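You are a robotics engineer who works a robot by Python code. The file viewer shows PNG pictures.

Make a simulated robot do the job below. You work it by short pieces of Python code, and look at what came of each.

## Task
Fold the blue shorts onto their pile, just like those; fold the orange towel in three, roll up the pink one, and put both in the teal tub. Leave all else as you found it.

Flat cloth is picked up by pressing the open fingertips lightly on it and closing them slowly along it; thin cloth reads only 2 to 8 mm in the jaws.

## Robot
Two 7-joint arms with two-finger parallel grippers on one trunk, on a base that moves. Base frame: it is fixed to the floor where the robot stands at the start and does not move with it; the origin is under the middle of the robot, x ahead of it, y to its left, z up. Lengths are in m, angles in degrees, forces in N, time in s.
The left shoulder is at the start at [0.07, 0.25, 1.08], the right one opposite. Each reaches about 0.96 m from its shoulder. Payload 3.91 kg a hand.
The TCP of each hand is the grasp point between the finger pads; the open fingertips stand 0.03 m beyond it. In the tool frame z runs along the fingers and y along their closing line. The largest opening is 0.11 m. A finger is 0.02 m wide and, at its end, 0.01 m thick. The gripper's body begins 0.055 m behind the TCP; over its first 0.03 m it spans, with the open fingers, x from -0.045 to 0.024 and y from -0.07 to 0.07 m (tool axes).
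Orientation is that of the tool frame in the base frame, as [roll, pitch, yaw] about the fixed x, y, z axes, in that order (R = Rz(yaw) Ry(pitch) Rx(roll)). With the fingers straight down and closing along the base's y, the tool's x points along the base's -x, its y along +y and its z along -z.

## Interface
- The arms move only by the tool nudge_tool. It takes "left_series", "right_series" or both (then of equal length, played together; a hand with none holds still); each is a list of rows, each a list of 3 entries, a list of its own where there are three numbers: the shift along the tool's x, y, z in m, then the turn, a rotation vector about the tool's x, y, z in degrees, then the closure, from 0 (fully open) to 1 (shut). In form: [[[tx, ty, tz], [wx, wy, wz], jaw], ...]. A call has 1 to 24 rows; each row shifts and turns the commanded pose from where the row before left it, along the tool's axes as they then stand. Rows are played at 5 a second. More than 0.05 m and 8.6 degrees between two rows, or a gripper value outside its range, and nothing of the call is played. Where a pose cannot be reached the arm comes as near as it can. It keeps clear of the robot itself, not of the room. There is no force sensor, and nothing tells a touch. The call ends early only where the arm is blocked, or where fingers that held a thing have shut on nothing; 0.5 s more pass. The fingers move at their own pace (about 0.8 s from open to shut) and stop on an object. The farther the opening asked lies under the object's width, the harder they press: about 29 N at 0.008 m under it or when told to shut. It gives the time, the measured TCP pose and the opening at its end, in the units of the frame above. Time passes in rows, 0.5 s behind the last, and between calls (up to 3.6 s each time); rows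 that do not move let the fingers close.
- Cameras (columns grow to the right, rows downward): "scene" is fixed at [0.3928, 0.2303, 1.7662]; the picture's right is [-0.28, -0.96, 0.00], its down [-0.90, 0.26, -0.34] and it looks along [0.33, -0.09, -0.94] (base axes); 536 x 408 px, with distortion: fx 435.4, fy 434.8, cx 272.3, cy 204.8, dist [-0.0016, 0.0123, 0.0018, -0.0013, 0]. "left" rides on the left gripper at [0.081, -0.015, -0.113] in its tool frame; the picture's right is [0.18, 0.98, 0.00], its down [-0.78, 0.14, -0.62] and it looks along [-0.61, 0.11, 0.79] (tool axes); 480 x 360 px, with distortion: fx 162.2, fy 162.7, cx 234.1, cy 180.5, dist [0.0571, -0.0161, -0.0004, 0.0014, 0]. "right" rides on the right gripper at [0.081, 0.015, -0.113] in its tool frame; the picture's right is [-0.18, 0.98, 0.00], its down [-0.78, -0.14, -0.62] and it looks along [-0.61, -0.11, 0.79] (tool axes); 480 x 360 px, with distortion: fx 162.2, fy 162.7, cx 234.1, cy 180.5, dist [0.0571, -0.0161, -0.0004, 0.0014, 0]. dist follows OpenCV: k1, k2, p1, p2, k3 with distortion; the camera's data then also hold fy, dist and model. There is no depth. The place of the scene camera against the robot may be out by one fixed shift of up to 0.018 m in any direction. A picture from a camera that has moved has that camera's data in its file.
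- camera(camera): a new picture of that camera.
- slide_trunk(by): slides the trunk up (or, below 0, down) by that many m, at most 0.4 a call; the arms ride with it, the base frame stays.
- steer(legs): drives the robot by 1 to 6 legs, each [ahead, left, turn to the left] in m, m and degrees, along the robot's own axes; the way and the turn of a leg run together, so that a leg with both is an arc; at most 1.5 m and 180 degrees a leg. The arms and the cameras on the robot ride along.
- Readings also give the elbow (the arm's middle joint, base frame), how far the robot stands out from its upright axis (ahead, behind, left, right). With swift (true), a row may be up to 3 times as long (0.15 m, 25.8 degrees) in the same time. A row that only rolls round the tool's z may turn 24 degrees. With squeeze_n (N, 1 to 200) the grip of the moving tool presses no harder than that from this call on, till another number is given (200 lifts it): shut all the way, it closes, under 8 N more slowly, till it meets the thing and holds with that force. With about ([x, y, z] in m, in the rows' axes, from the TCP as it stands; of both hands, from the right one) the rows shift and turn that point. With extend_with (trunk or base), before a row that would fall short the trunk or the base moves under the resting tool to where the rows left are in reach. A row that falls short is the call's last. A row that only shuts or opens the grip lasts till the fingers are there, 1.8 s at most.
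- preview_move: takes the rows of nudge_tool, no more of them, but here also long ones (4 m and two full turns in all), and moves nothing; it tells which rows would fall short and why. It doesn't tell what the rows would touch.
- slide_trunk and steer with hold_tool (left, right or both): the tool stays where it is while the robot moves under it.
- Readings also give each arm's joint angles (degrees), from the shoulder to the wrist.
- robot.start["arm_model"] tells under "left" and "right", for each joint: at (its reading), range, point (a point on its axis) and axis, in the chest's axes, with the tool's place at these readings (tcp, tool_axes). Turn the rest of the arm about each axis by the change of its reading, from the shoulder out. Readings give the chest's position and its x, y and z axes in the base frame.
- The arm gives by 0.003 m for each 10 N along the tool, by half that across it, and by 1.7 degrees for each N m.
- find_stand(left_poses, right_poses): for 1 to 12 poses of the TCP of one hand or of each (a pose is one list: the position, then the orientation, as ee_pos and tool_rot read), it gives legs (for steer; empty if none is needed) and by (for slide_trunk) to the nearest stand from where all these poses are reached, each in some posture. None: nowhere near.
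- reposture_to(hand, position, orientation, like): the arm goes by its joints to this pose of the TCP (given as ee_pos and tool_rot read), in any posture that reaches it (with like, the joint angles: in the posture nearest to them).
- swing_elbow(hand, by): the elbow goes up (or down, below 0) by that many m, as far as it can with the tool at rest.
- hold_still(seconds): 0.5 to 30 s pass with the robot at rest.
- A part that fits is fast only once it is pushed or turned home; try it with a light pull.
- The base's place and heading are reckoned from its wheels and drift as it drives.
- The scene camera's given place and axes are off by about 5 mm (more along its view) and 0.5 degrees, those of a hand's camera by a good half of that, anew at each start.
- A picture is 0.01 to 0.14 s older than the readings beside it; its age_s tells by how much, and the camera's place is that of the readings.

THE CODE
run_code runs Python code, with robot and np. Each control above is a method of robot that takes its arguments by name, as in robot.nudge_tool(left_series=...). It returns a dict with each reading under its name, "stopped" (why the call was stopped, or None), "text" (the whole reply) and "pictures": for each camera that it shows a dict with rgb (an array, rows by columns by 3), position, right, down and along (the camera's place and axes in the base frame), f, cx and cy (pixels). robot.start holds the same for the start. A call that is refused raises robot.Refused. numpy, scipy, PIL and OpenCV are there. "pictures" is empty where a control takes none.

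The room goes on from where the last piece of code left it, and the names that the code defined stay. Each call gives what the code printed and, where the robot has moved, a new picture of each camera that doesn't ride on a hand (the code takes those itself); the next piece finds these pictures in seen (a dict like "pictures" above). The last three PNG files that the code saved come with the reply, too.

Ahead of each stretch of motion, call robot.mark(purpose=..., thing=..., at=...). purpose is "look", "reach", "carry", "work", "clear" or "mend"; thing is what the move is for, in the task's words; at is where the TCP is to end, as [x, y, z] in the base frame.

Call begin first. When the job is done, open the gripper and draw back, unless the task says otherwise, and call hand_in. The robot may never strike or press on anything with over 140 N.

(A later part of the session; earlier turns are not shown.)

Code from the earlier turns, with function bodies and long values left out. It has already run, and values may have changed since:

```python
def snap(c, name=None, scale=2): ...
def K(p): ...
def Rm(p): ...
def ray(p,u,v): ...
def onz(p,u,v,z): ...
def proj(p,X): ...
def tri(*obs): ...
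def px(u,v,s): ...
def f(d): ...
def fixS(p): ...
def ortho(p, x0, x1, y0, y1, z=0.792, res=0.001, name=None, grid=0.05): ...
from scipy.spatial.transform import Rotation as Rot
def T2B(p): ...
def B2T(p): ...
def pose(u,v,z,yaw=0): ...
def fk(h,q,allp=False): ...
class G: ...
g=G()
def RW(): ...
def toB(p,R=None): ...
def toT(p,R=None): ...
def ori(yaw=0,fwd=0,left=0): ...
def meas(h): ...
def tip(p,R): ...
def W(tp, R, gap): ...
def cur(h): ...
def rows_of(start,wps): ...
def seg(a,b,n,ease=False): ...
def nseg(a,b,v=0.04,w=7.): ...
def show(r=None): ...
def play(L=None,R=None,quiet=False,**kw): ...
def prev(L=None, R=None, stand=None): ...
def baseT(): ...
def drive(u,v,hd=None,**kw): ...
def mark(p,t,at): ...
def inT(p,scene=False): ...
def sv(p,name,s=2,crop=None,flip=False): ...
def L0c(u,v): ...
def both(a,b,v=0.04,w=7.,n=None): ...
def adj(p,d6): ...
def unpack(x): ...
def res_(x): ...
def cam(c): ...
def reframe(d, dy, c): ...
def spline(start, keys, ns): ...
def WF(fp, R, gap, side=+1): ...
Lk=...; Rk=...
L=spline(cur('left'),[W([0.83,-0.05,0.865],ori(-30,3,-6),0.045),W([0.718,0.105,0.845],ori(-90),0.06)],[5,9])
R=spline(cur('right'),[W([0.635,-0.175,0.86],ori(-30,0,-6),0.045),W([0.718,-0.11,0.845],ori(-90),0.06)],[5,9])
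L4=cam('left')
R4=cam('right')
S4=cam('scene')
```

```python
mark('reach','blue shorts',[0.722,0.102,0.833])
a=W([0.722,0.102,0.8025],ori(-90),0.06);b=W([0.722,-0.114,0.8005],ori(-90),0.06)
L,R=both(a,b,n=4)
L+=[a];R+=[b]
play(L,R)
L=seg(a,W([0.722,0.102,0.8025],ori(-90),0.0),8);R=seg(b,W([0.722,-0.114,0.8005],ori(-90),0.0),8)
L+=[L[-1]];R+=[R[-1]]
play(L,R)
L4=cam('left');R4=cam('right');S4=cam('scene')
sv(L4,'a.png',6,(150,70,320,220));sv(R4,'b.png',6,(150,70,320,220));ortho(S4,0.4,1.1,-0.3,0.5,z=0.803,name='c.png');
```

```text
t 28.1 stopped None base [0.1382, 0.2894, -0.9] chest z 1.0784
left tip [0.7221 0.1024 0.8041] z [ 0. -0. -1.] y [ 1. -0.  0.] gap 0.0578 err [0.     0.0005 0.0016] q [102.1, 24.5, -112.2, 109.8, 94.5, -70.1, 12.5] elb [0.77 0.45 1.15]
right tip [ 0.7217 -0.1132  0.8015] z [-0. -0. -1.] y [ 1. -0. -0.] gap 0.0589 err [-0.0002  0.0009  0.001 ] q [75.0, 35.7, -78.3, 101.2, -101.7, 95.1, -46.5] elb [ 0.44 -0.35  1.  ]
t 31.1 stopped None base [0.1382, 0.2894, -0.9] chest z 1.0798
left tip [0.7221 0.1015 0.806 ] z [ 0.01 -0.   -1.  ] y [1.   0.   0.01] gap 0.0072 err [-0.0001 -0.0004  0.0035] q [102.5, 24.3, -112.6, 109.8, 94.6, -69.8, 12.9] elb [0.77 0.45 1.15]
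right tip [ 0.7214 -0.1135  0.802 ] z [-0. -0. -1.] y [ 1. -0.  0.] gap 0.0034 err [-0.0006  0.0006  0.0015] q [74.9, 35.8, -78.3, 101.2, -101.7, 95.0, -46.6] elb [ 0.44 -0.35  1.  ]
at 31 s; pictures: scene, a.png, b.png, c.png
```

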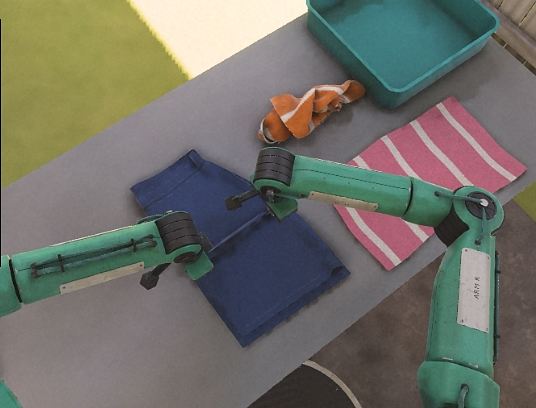

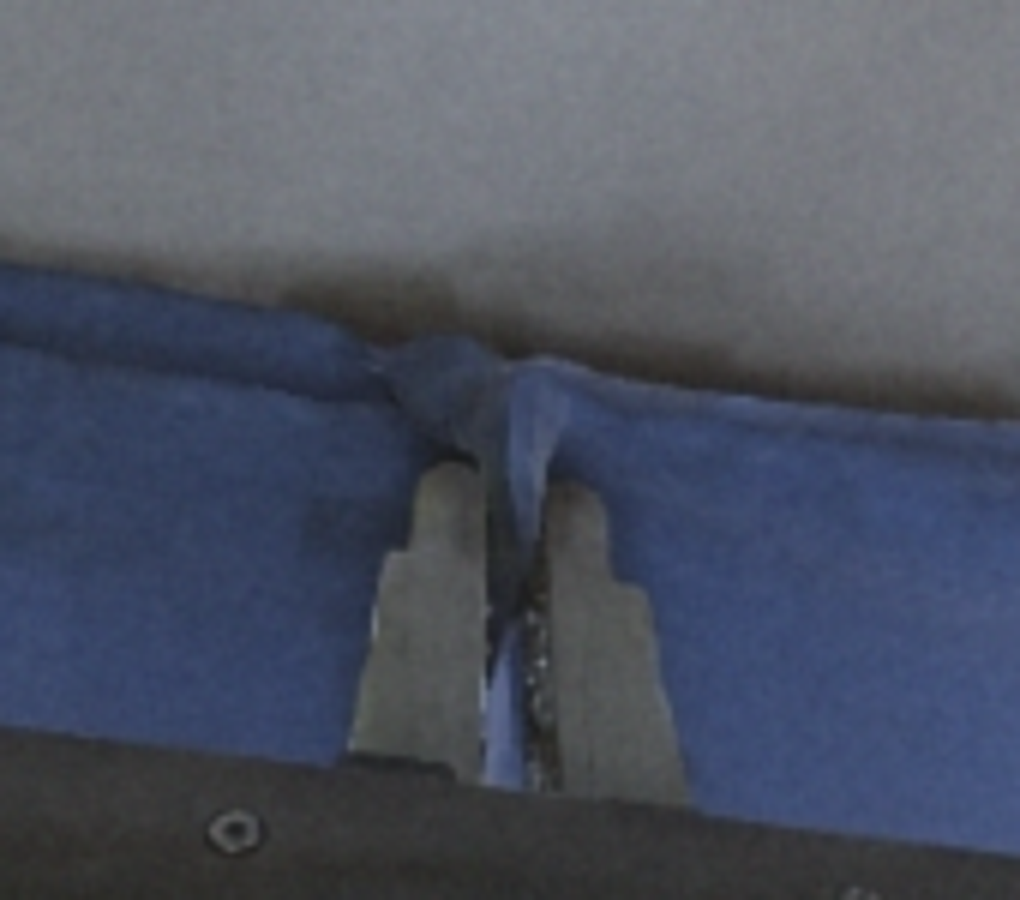

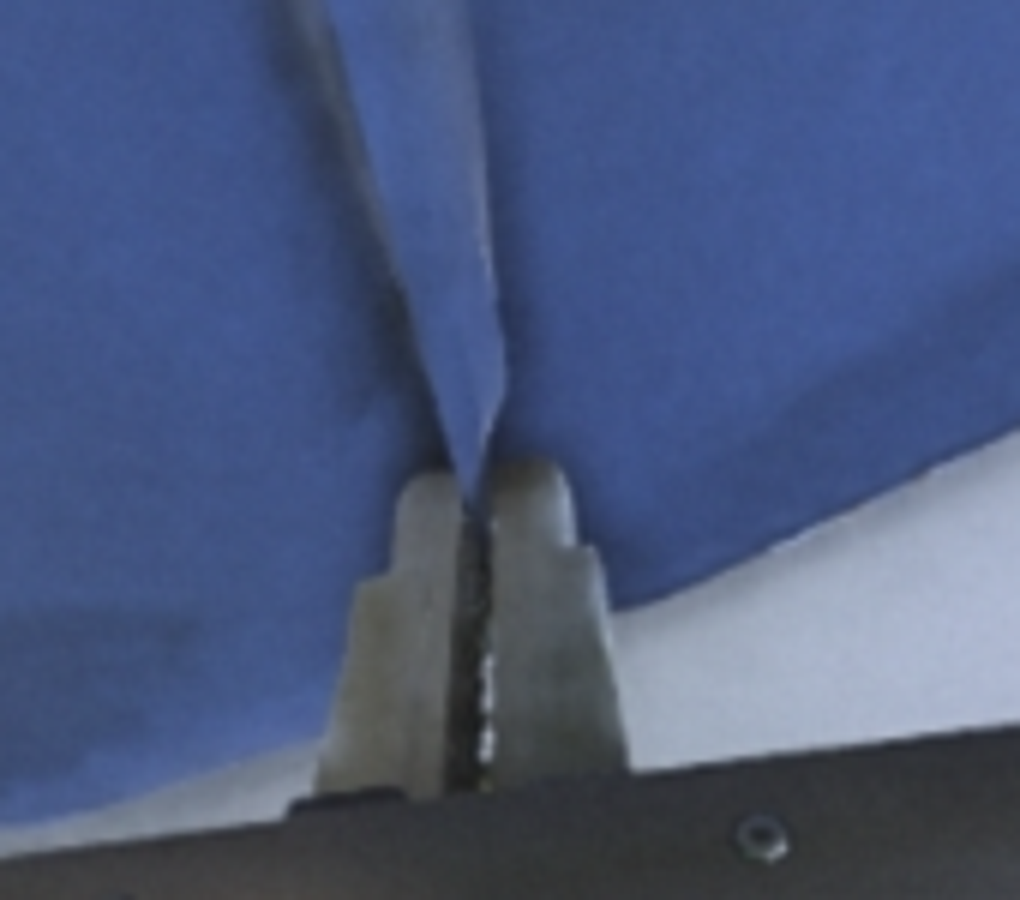

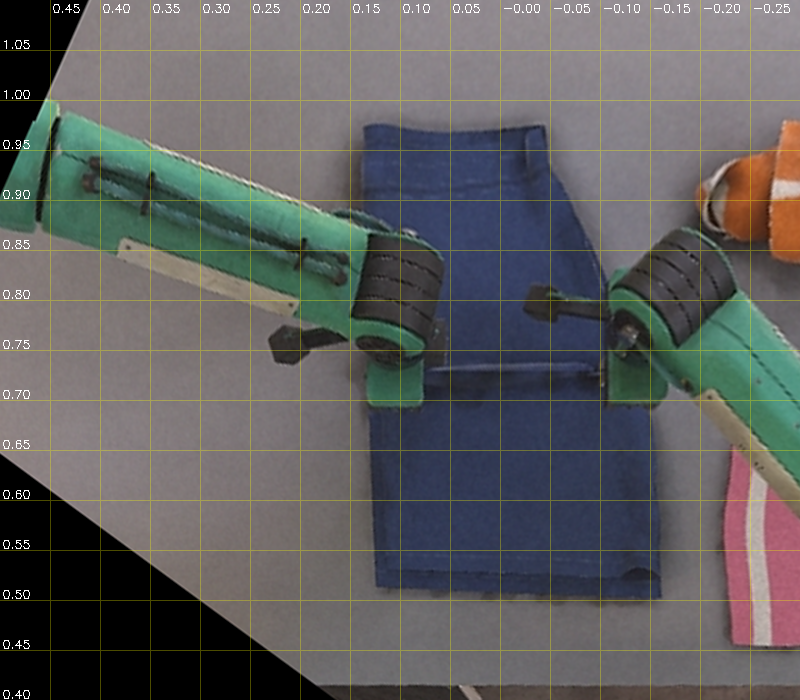

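```python
mark('mend','blue shorts',[0.722,-0.114,0.83])
R=seg(cur('right'),W([0.722,-0.114,0.8005],ori(-90),0.06),4)
R+=seg(R[-1],W([0.722,-0.114,0.7965],ori(-90),0.06),2)
R+=[R[-1]]
R+=seg(R[-1],W([0.722,-0.114,0.7965],ori(-90),0.0),9)
R+=[R[-1]]
play(None,R)
L4=cam('left');R4=cam('right');S4=cam('scene')
sv(R4,'b.png',3);ortho(S4,0.4,1.1,-0.3,0.5,z=0.803,name='c.png');
```

```text
t 41.8 stopped None base [0.1382, 0.2894, -0.9] chest z 1.0797
left tip [0.722  0.1018 0.806 ] z [ 0.01 -0.   -1.  ] y [1.   0.   0.01] gap 0.0072 err [-0.0002 -0.0001  0.0035] q [102.5, 24.3, -112.6, 109.7, 94.6, -69.8, 12.8] elb [0.77 0.45 1.15]
right tip [ 0.7213 -0.1135  0.802 ] z [-0.01 -0.   -1.  ] y [ 1.    0.   -0.01] gap 0.0122 err [-0.0005  0.0005  0.0055] q [74.9, 35.7, -78.3, 100.9, -101.6, 95.1, -46.9] elb [ 0.44 -0.35  1.  ]
at 42 s; pictures: scene, b.png, c.png
```

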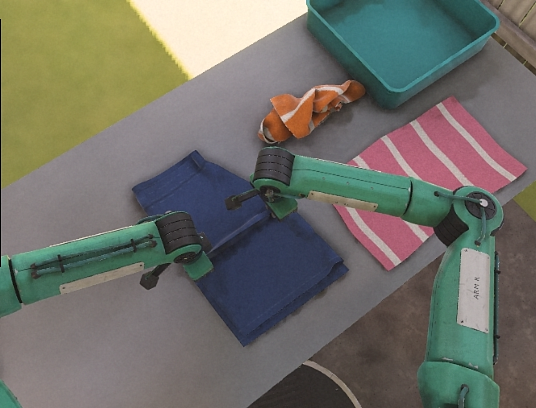

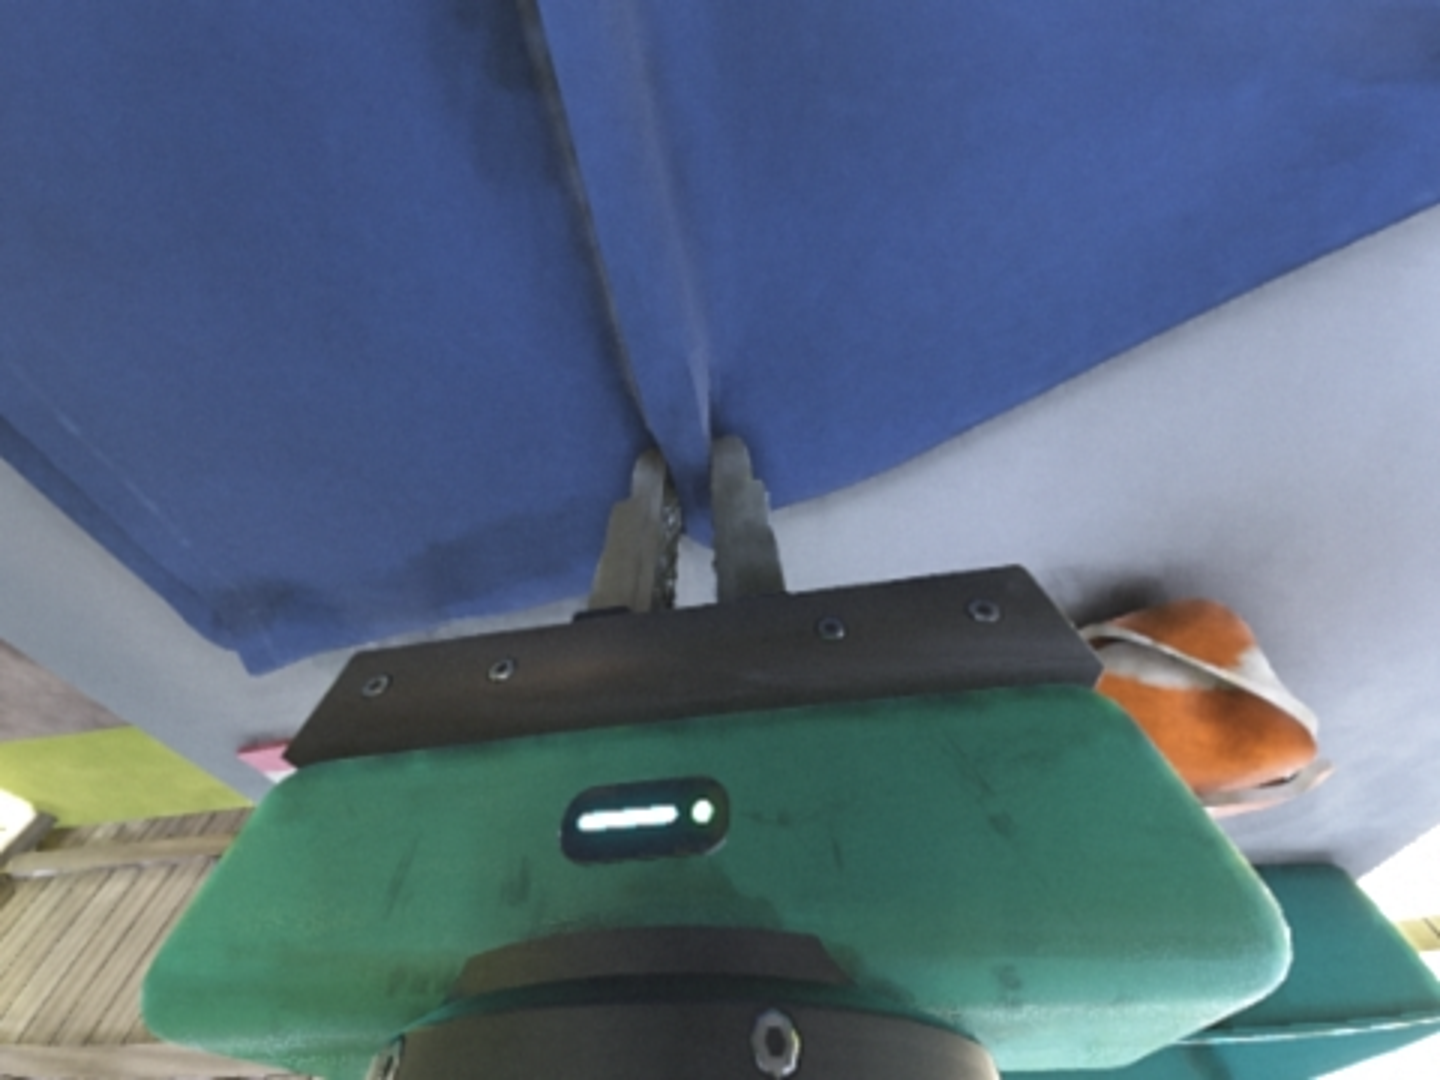

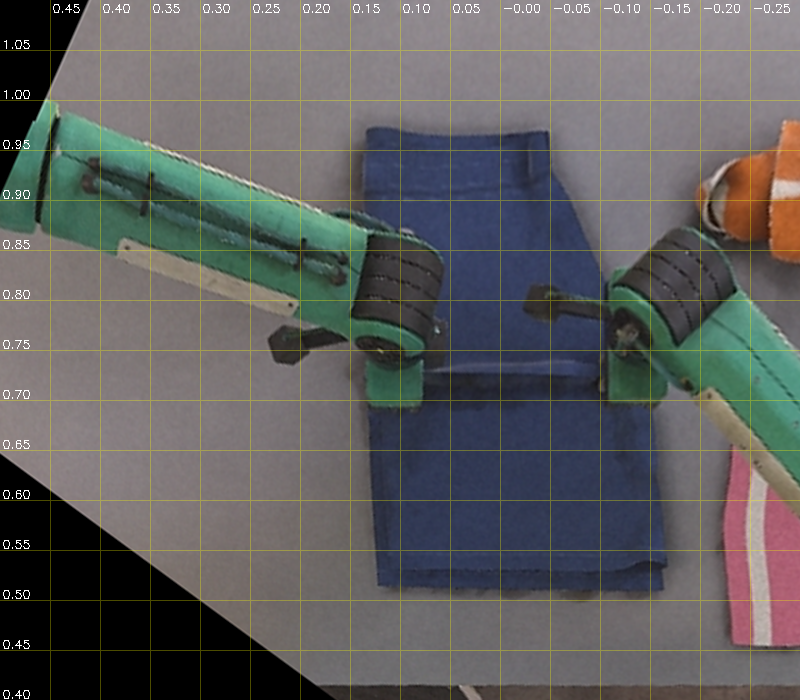

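```python
mark('carry','blue shorts',[0.722,0.102,1.12])
L=spline(cur('left'),[W([0.722,0.102,0.806],ori(-90),0),W([0.722,0.102,0.83],ori(-90),0),W([0.722,0.102,0.90],ori(-90),0)],[2,3,3])
R=spline(cur('right'),[W([0.722,-0.114,0.802],ori(-90),0),W([0.722,-0.113,0.828],ori(-90),0),W([0.722,-0.112,0.898],ori(-90),0)],[2,3,3])
play(L,R)
L4=cam('left');R4=cam('right');S4=cam('scene')
sv(L4,'a.png',2);sv(R4,'b.png',2);sv(S4,'c.png',4,(110,130,370,370))
```

```text
t 44.0 stopped None base [0.1382, 0.2894, -0.9] chest z 1.0784
left tip [0.7224 0.1022 0.9001] z [ 0.01 -0.   -1.  ] y [1.   0.   0.01] gap 0.0068 err [0.0003 0.0003 0.0001] q [110.2, 26.1, -106.6, 110.1, 104.2, -77.0, 10.2] elb [0.76 0.46 1.2 ]
right tip [ 0.7225 -0.1113  0.8986] z [-0.01 -0.   -1.  ] y [ 1.    0.   -0.01] gap 0.0106 err [0.0007 0.0008 0.0006] q [82.6, 34.9, -73.8, 101.3, -93.9, 103.1, -45.1] elb [ 0.45 -0.35  1.04]
at 44 s; pictures: scene, a.png, b.png, c.png
```

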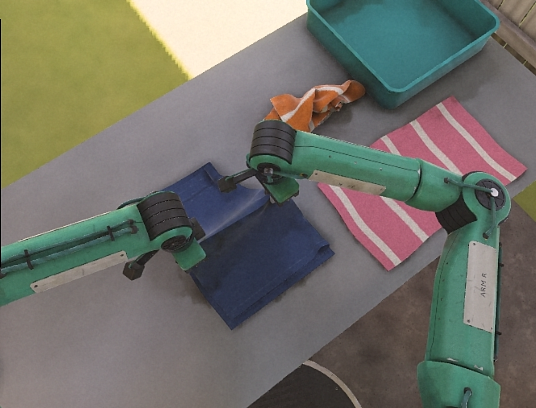

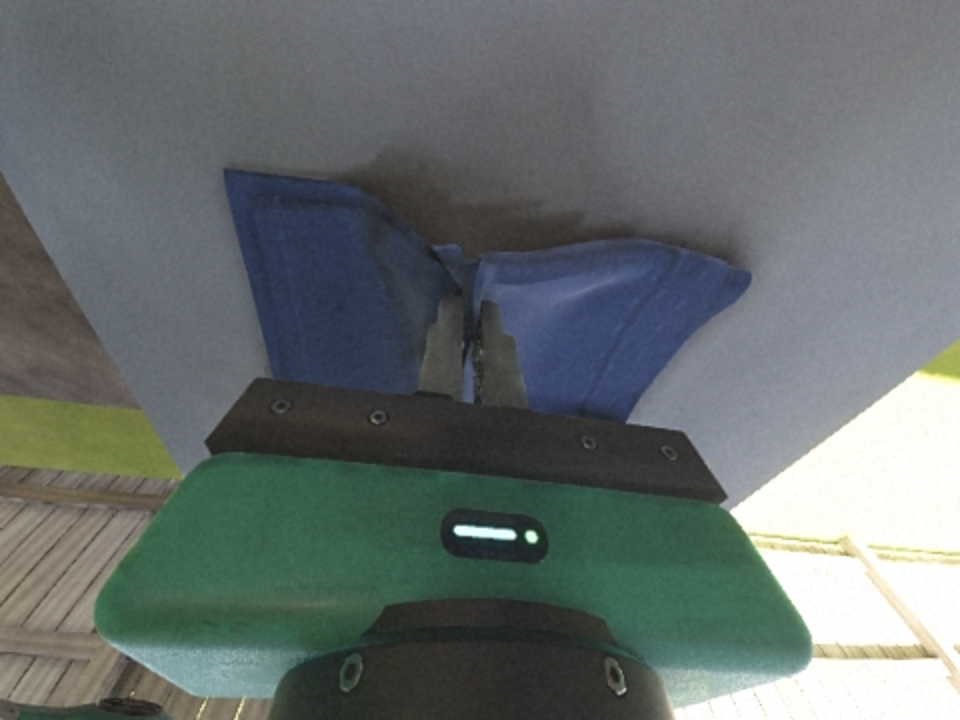

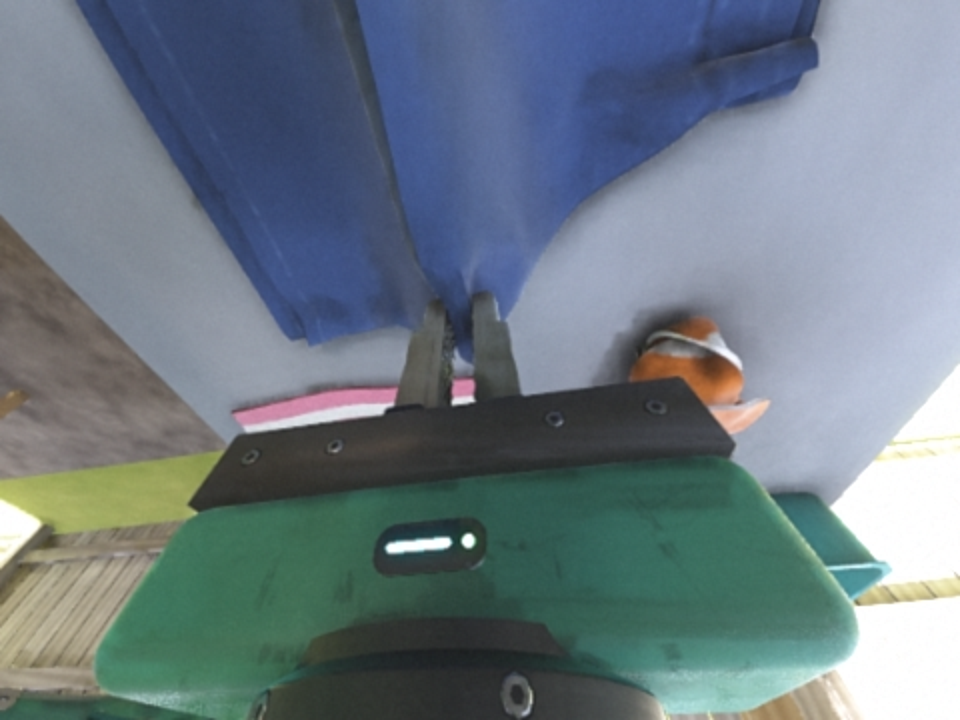

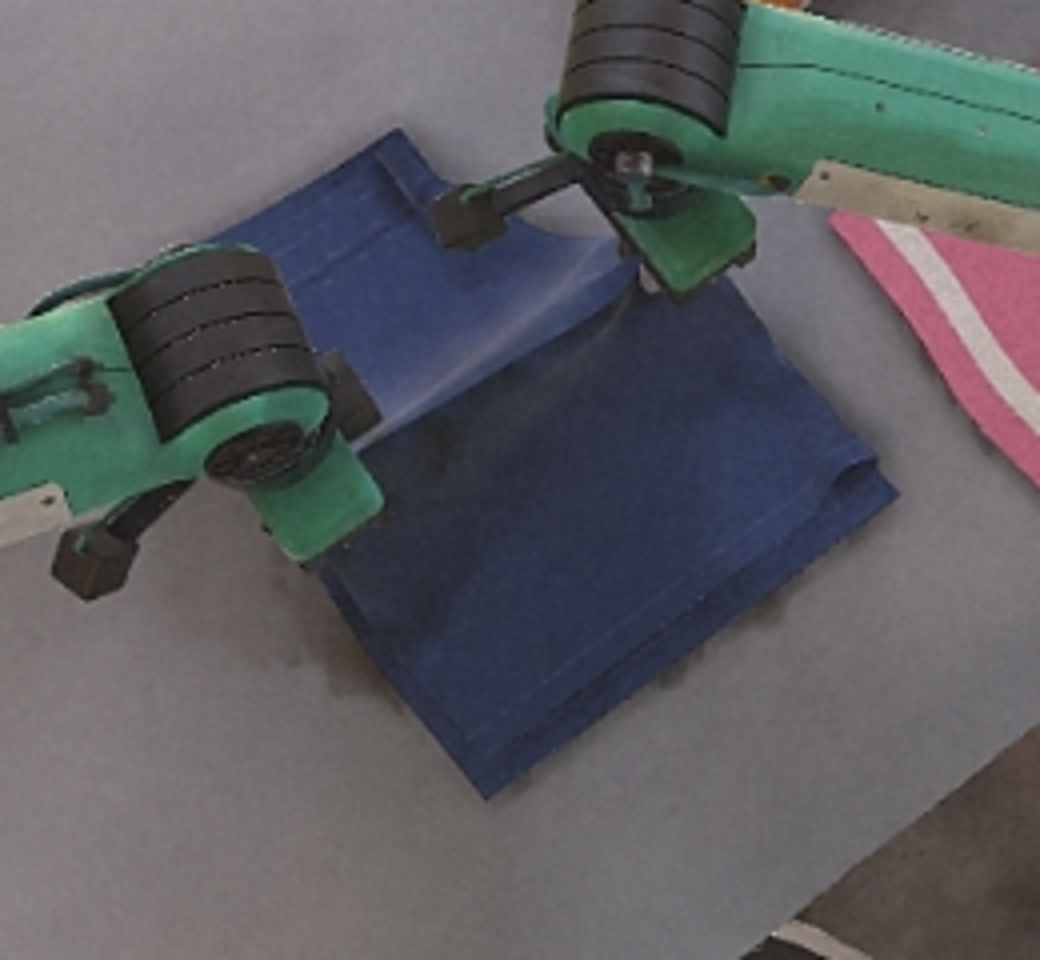

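```python
mark('carry','blue shorts',[0.722,0.102,1.14])
L,R=both(W([0.722,0.102,1.11],ori(-90,8),0),W([0.722,-0.112,1.11],ori(-90,8),0),n=8)
play(L,R)
mark('carry','blue shorts',[0.72,0.62,1.14])
drive(0.22,0.54,3)
L5=cam('left');R5=cam('right');S5=cam('scene')
sv(L5,'a.png',3);sv(R5,'b.png',3)
```

```text
t 46.1 stopped None base [0.1382, 0.2894, -0.9] chest z 1.0786
left tip [0.7216 0.1032 1.1101] z [ 0.14 -0.   -0.99] y [ 0.99 -0.    0.14] gap 0.0065 err [-0.0004  0.0012  0.0001] q [127.2, 24.9, -96.4, 102.1, 116.6, -93.4, 5.8] elb [0.71 0.47 1.3 ]
right tip [ 0.7223 -0.1107  1.1108] z [ 0.14 -0.   -0.99] y [0.99 0.   0.14] gap 0.0103 err [0.0003 0.0013 0.0008] q [110.6, 34.9, -80.0, 95.6, -76.1, 103.7, -46.3] elb [ 0.43 -0.34  1.2 ]
[-0.1157913715952828, 0.29057036590838564, 23.361281427432555]
t 48.7 stopped None base [-0.0333, 0.5498, 21.9] chest z 1.079
left tip [0.6597 0.6125 1.1102] z [ 0.13  0.05 -0.99] y [0.91 0.38 0.14] gap 0.0065 err None q [127.2, 24.9, -96.4, 102.2, 116.6, -93.3, 5.8] elb [0.51 0.95 1.3 ]
right tip [0.7424 0.4154 1.1112] z [ 0.13  0.05 -0.99] y [0.91 0.38 0.14] gap 0.0099 err None q [110.7, 34.9, -80.0, 95.7, -76.1, 103.6, -46.2] elb [0.56 0.09 1.2 ]
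[0.153 0.53  2.439]
at 49 s; pictures: scene, a.png, b.png
```

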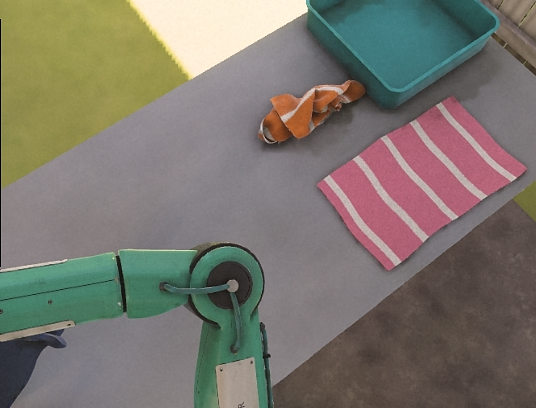

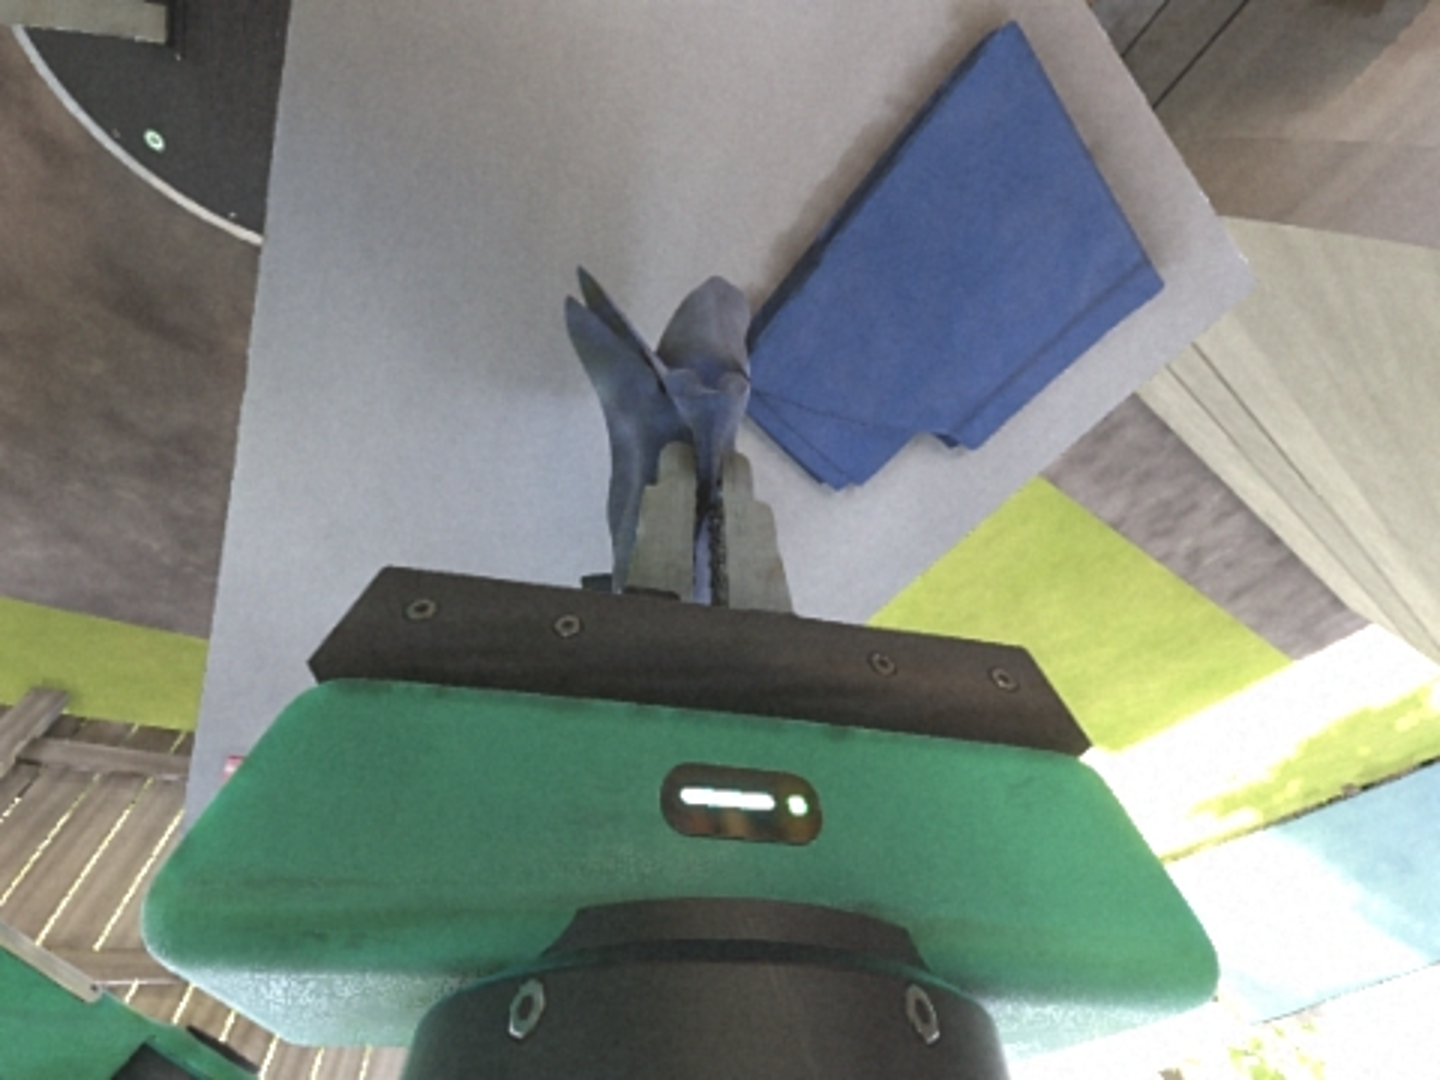

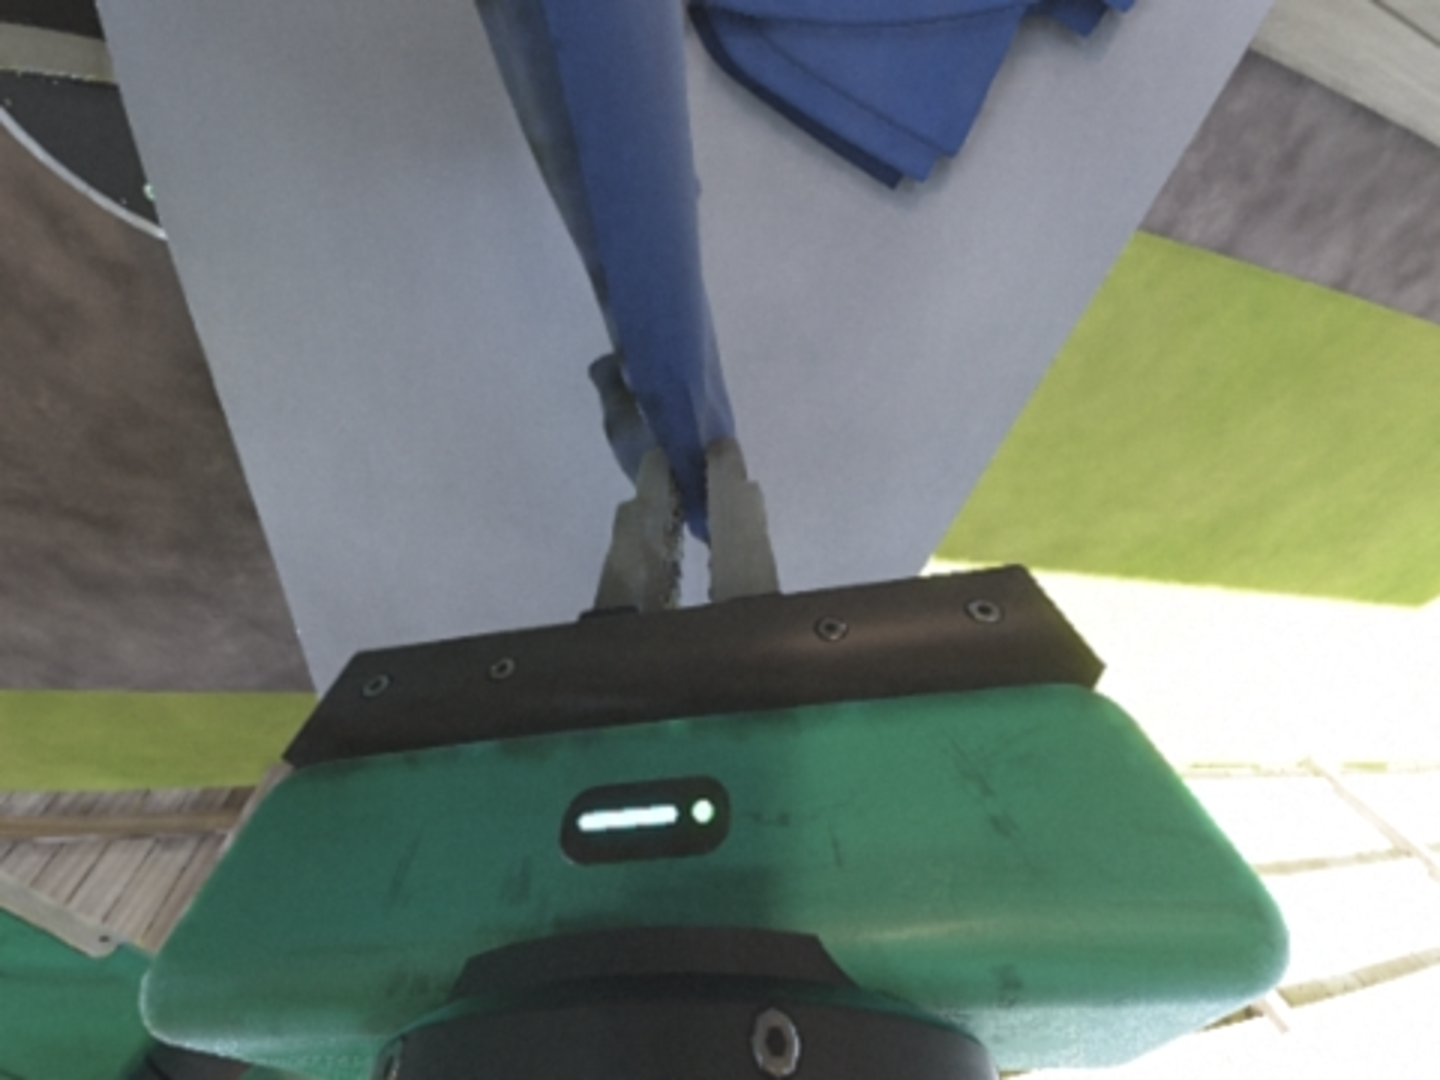

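```python
def drive(u,v,hd=None,**kw):
    b=baseT();hd=b[2] if hd is None else hd
    d=(Rot.from_euler('z',-b[2],degrees=True).as_matrix()@np.array([u-b[0],v-b[1],0]))[:2]
    t=np.radians(hd-b[2])
    if abs(t)>1e-4: d=np.linalg.solve(np.array([[np.sin(t),-(1-np.cos(t))],[1-np.cos(t),np.sin(t)]])/t,d)
    leg=[float(d[0]),float(d[1]),float(hd-b[2])]
    r=robot.steer(legs=[leg],**kw);g.st=r;g.cmd={};print(leg);show();print(baseT().round(3))
    if r['stopped']: print(r['text'])
print('leg1',tri((L5,*px(862,486,3)),(R5,*px(953,158,3))))
print('leg2',tri((L5,*px(838,490,3)),(R5,*px(922,182,3))))
print('waist',tri((L5,*px(972,449,3)),(R5,*px(1127,12,3))))
for z in (0.825,0.835):
    print(z,[onz(L5,*px(*a,3),z).round(3) for a in ((1015,22),(1165,286),(972,449),(750,345))])
print('table',[onz(L5,*px(*a,3),0.799).round(3) for a in ((1085,0),(1255,280),(870,625),(292,0),(190,820))],[onz(R5,*px(*a,3),0.799).round(3) for a in ((100,0),(315,690),(1272,0),(922,572))])
ortho(L5,0.6,1.2,0.4,1.0,z=0.83,res=0.0006,name='a.png');
for u0 in (1.06,1.04):
  Lk=[W([0.9,0.75,1.11],ori(-85,25),0),W([u0,0.80,1.09],ori(-94,45),0),W([0.93,0.81,0.96],ori(-94,45),0),W([0.80,0.82,0.845],ori(-94,45),0)]
  Rk=[W([0.9,0.535,1.11],ori(-85,25),0),W([u0-0.015,0.585,1.09],ori(-94,45),0),W([0.915,0.595,0.96],ori(-94,45),0),W([0.785,0.605,0.845],ori(-94,45),0)]
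  prev(Lk,Rk)
```

```text
leg1 (array([0.963431  , 0.54957324, 0.80429797]), [0.0046, 0.0046])
leg2 (array([0.94737456, 0.53119472, 0.79929549]), [0.0031, 0.0031])
waist (array([1.04456091, 0.64502549, 0.80339396]), [0.0027, 0.0027])
0.825 [array([0.786, 0.854, 0.825]), array([1.046, 0.836, 0.825]), array([1.026, 0.647, 0.825]), array([0.755, 0.613, 0.825])]
0.835 [array([0.781, 0.85 , 0.835]), array([1.036, 0.832, 0.835]), array([1.016, 0.648, 0.835]), array([0.751, 0.615, 0.835])]
table [array([0.83 , 0.898, 0.799]), array([1.15 , 0.896, 0.799]), array([1.164, 0.376, 0.799]), array([0.421, 0.624, 0.799]), array([ 0.426, -0.435,  0.799])] [array([0.421, 0.501, 0.799]), array([ 0.409, -0.105,  0.799]), array([1.151, 0.678, 0.799]), array([1.15 , 0.152, 0.799])]
every row is in reach
every row is in reach
at 50 s; pictures: scene, a.png
```

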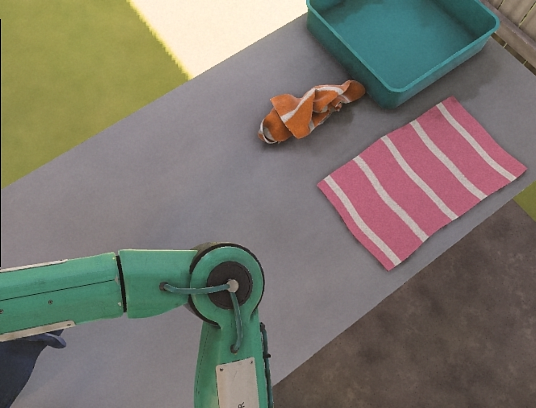

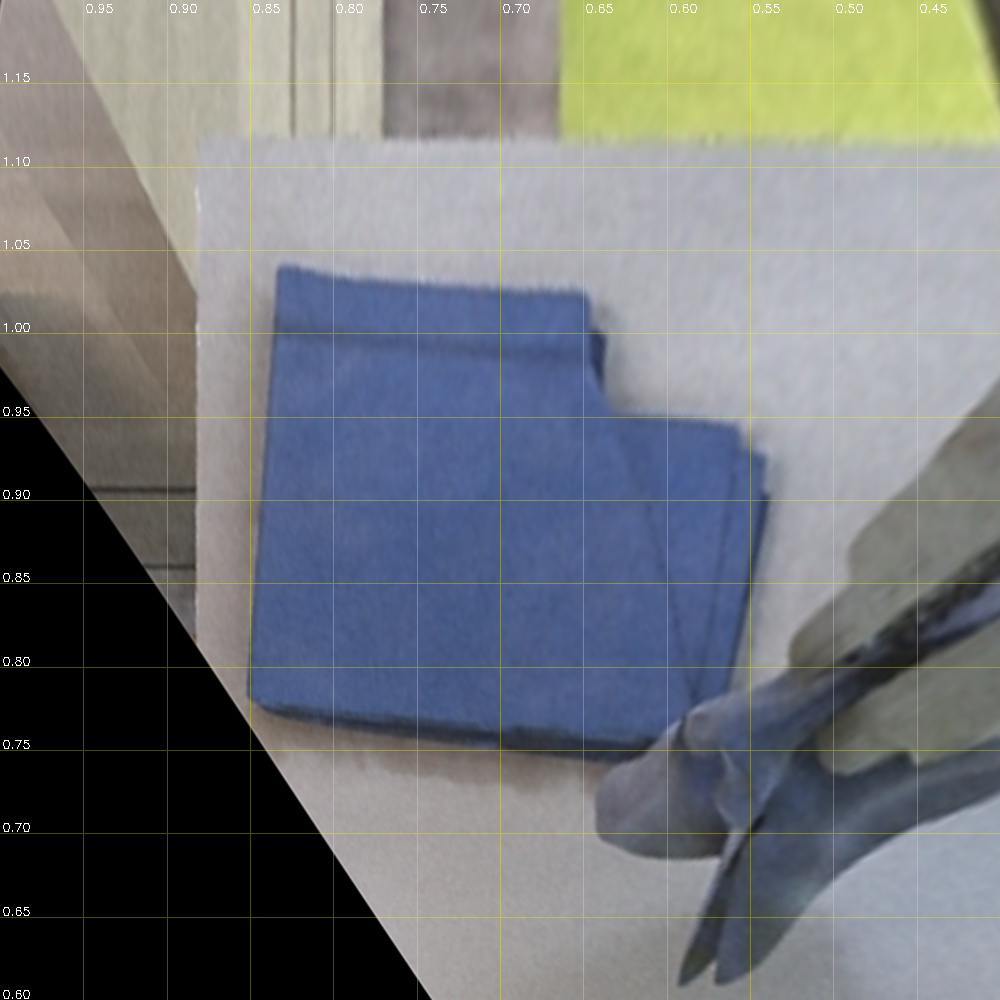

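```python
def pair(c,yaw,d,fwd,gap=0.,left=0):
    # two hands on a line; c = middle of the fingertips, yaw of the line's normal, d = spacing
    n=Rot.from_euler('z',yaw,degrees=True).as_matrix();e=n@np.array([0,1.,0]);R_=n@ori(-90,fwd,left)
    return W(np.array(c)+e*d/2,R_,gap),W(np.array(c)-e*d/2,R_,gap)
mark('carry','blue shorts',[1.04,0.805,1.12])
k1=pair([0.88,0.63,1.112],10,0.214,26);k2=pair([1.055,0.696,1.095],-4.5,0.214,45)
L=spline(cur('left'),[k1[0],k2[0]],[7,8]);R=spline(cur('right'),[k1[1],k2[1]],[7,8])
play(L,R)
L5=cam('left');R5=cam('right')
sv(L5,'a.png',2);sv(R5,'b.png',2)
```

```text
t 54.8 stopped None base [-0.0332, 0.5497, 21.9] chest z 1.079
left tip [1.063  0.8024 1.0963] z [ 0.7  -0.05 -0.71] y [ 0.71 -0.05  0.71] gap 0.0053 err [-0.0003 -0.0003  0.0014] q [108.3, 24.7, -98.9, 52.6, 86.3, -57.3, -65.2] elb [0.56 0.95 1.19]
right tip [1.0471 0.5886 1.0952] z [ 0.7  -0.05 -0.71] y [ 0.71 -0.05  0.71] gap 0.008 err [ 0.0005 -0.0008  0.0003] q [105.8, -4.0, -92.5, 38.6, -112.5, 71.0, -36.8] elb [0.62 0.35 1.19]
at 55 s; pictures: scene, a.png, b.png
```

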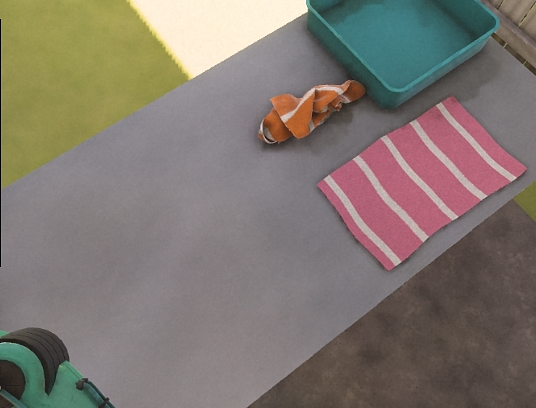

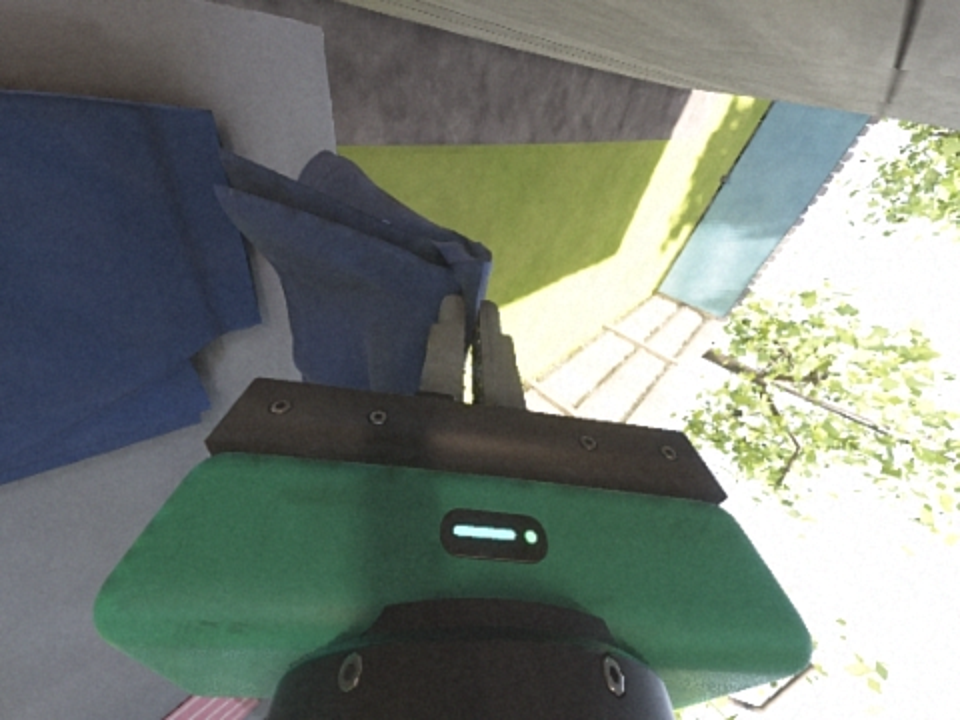

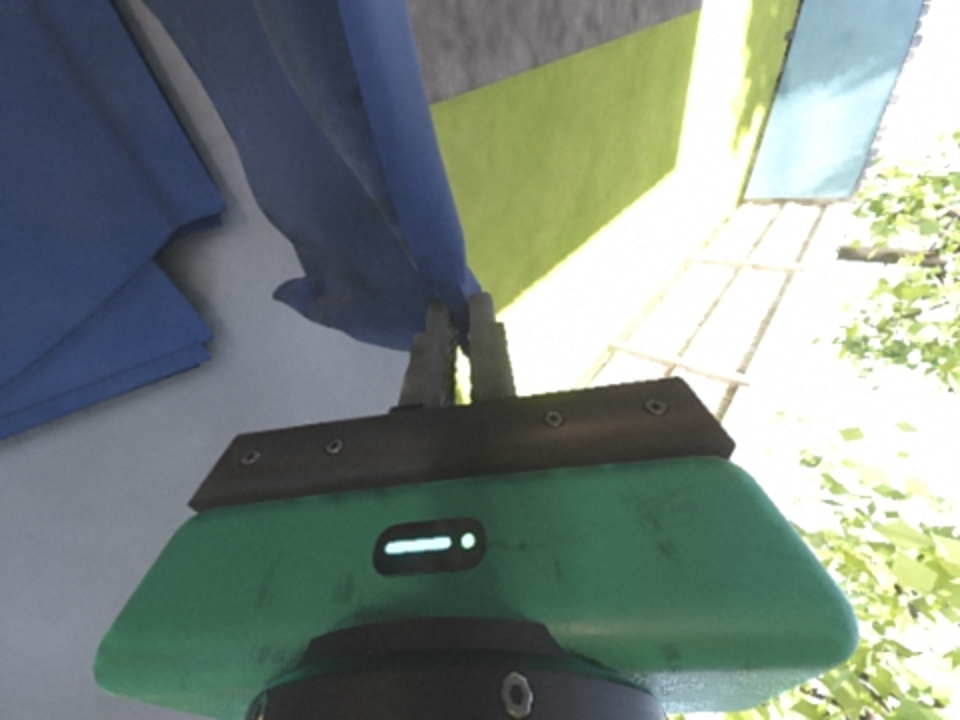

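```python
mark('carry','blue shorts',[0.78,0.823,0.86])
def onl(u,z): return pair([u,0.716-(u-0.792)*np.tan(np.radians(4.5)),z],-4.5,0.214,45)
ks=[onl(1.04,1.045),onl(0.97,1.01),onl(0.86,0.895),onl(0.794,0.842)]
L=spline(cur('left'),[k[0] for k in ks],[3,4,6,5]);R=spline(cur('right'),[k[1] for k in ks],[3,4,6,5])
play(L,R)
L5=cam('left');R5=cam('right')
sv(L5,'a.png',3);sv(R5,'b.png',3)
```

```text
t 59.3 stopped None base [-0.0332, 0.5497, 21.9] chest z 1.0792
left tip [0.8018 0.8225 0.8452] z [ 0.71 -0.05 -0.7 ] y [ 0.7  -0.06  0.71] gap 0.0053 err [-0.0008 -0.0001  0.0031] q [96.9, 57.4, -111.0, 117.5, 40.7, -53.6, -16.1] elb [0.43 1.12 1.1 ]
right tip [0.7857 0.609  0.8429] z [ 0.71 -0.06 -0.7 ] y [ 0.7  -0.06  0.71] gap 0.008 err [ 0.     -0.0002  0.0008] q [94.1, 8.5, -106.1, 101.7, -134.0, 85.4, 18.1] elb [0.64 0.26 1.1 ]
at 59 s; pictures: scene, a.png, b.png
```

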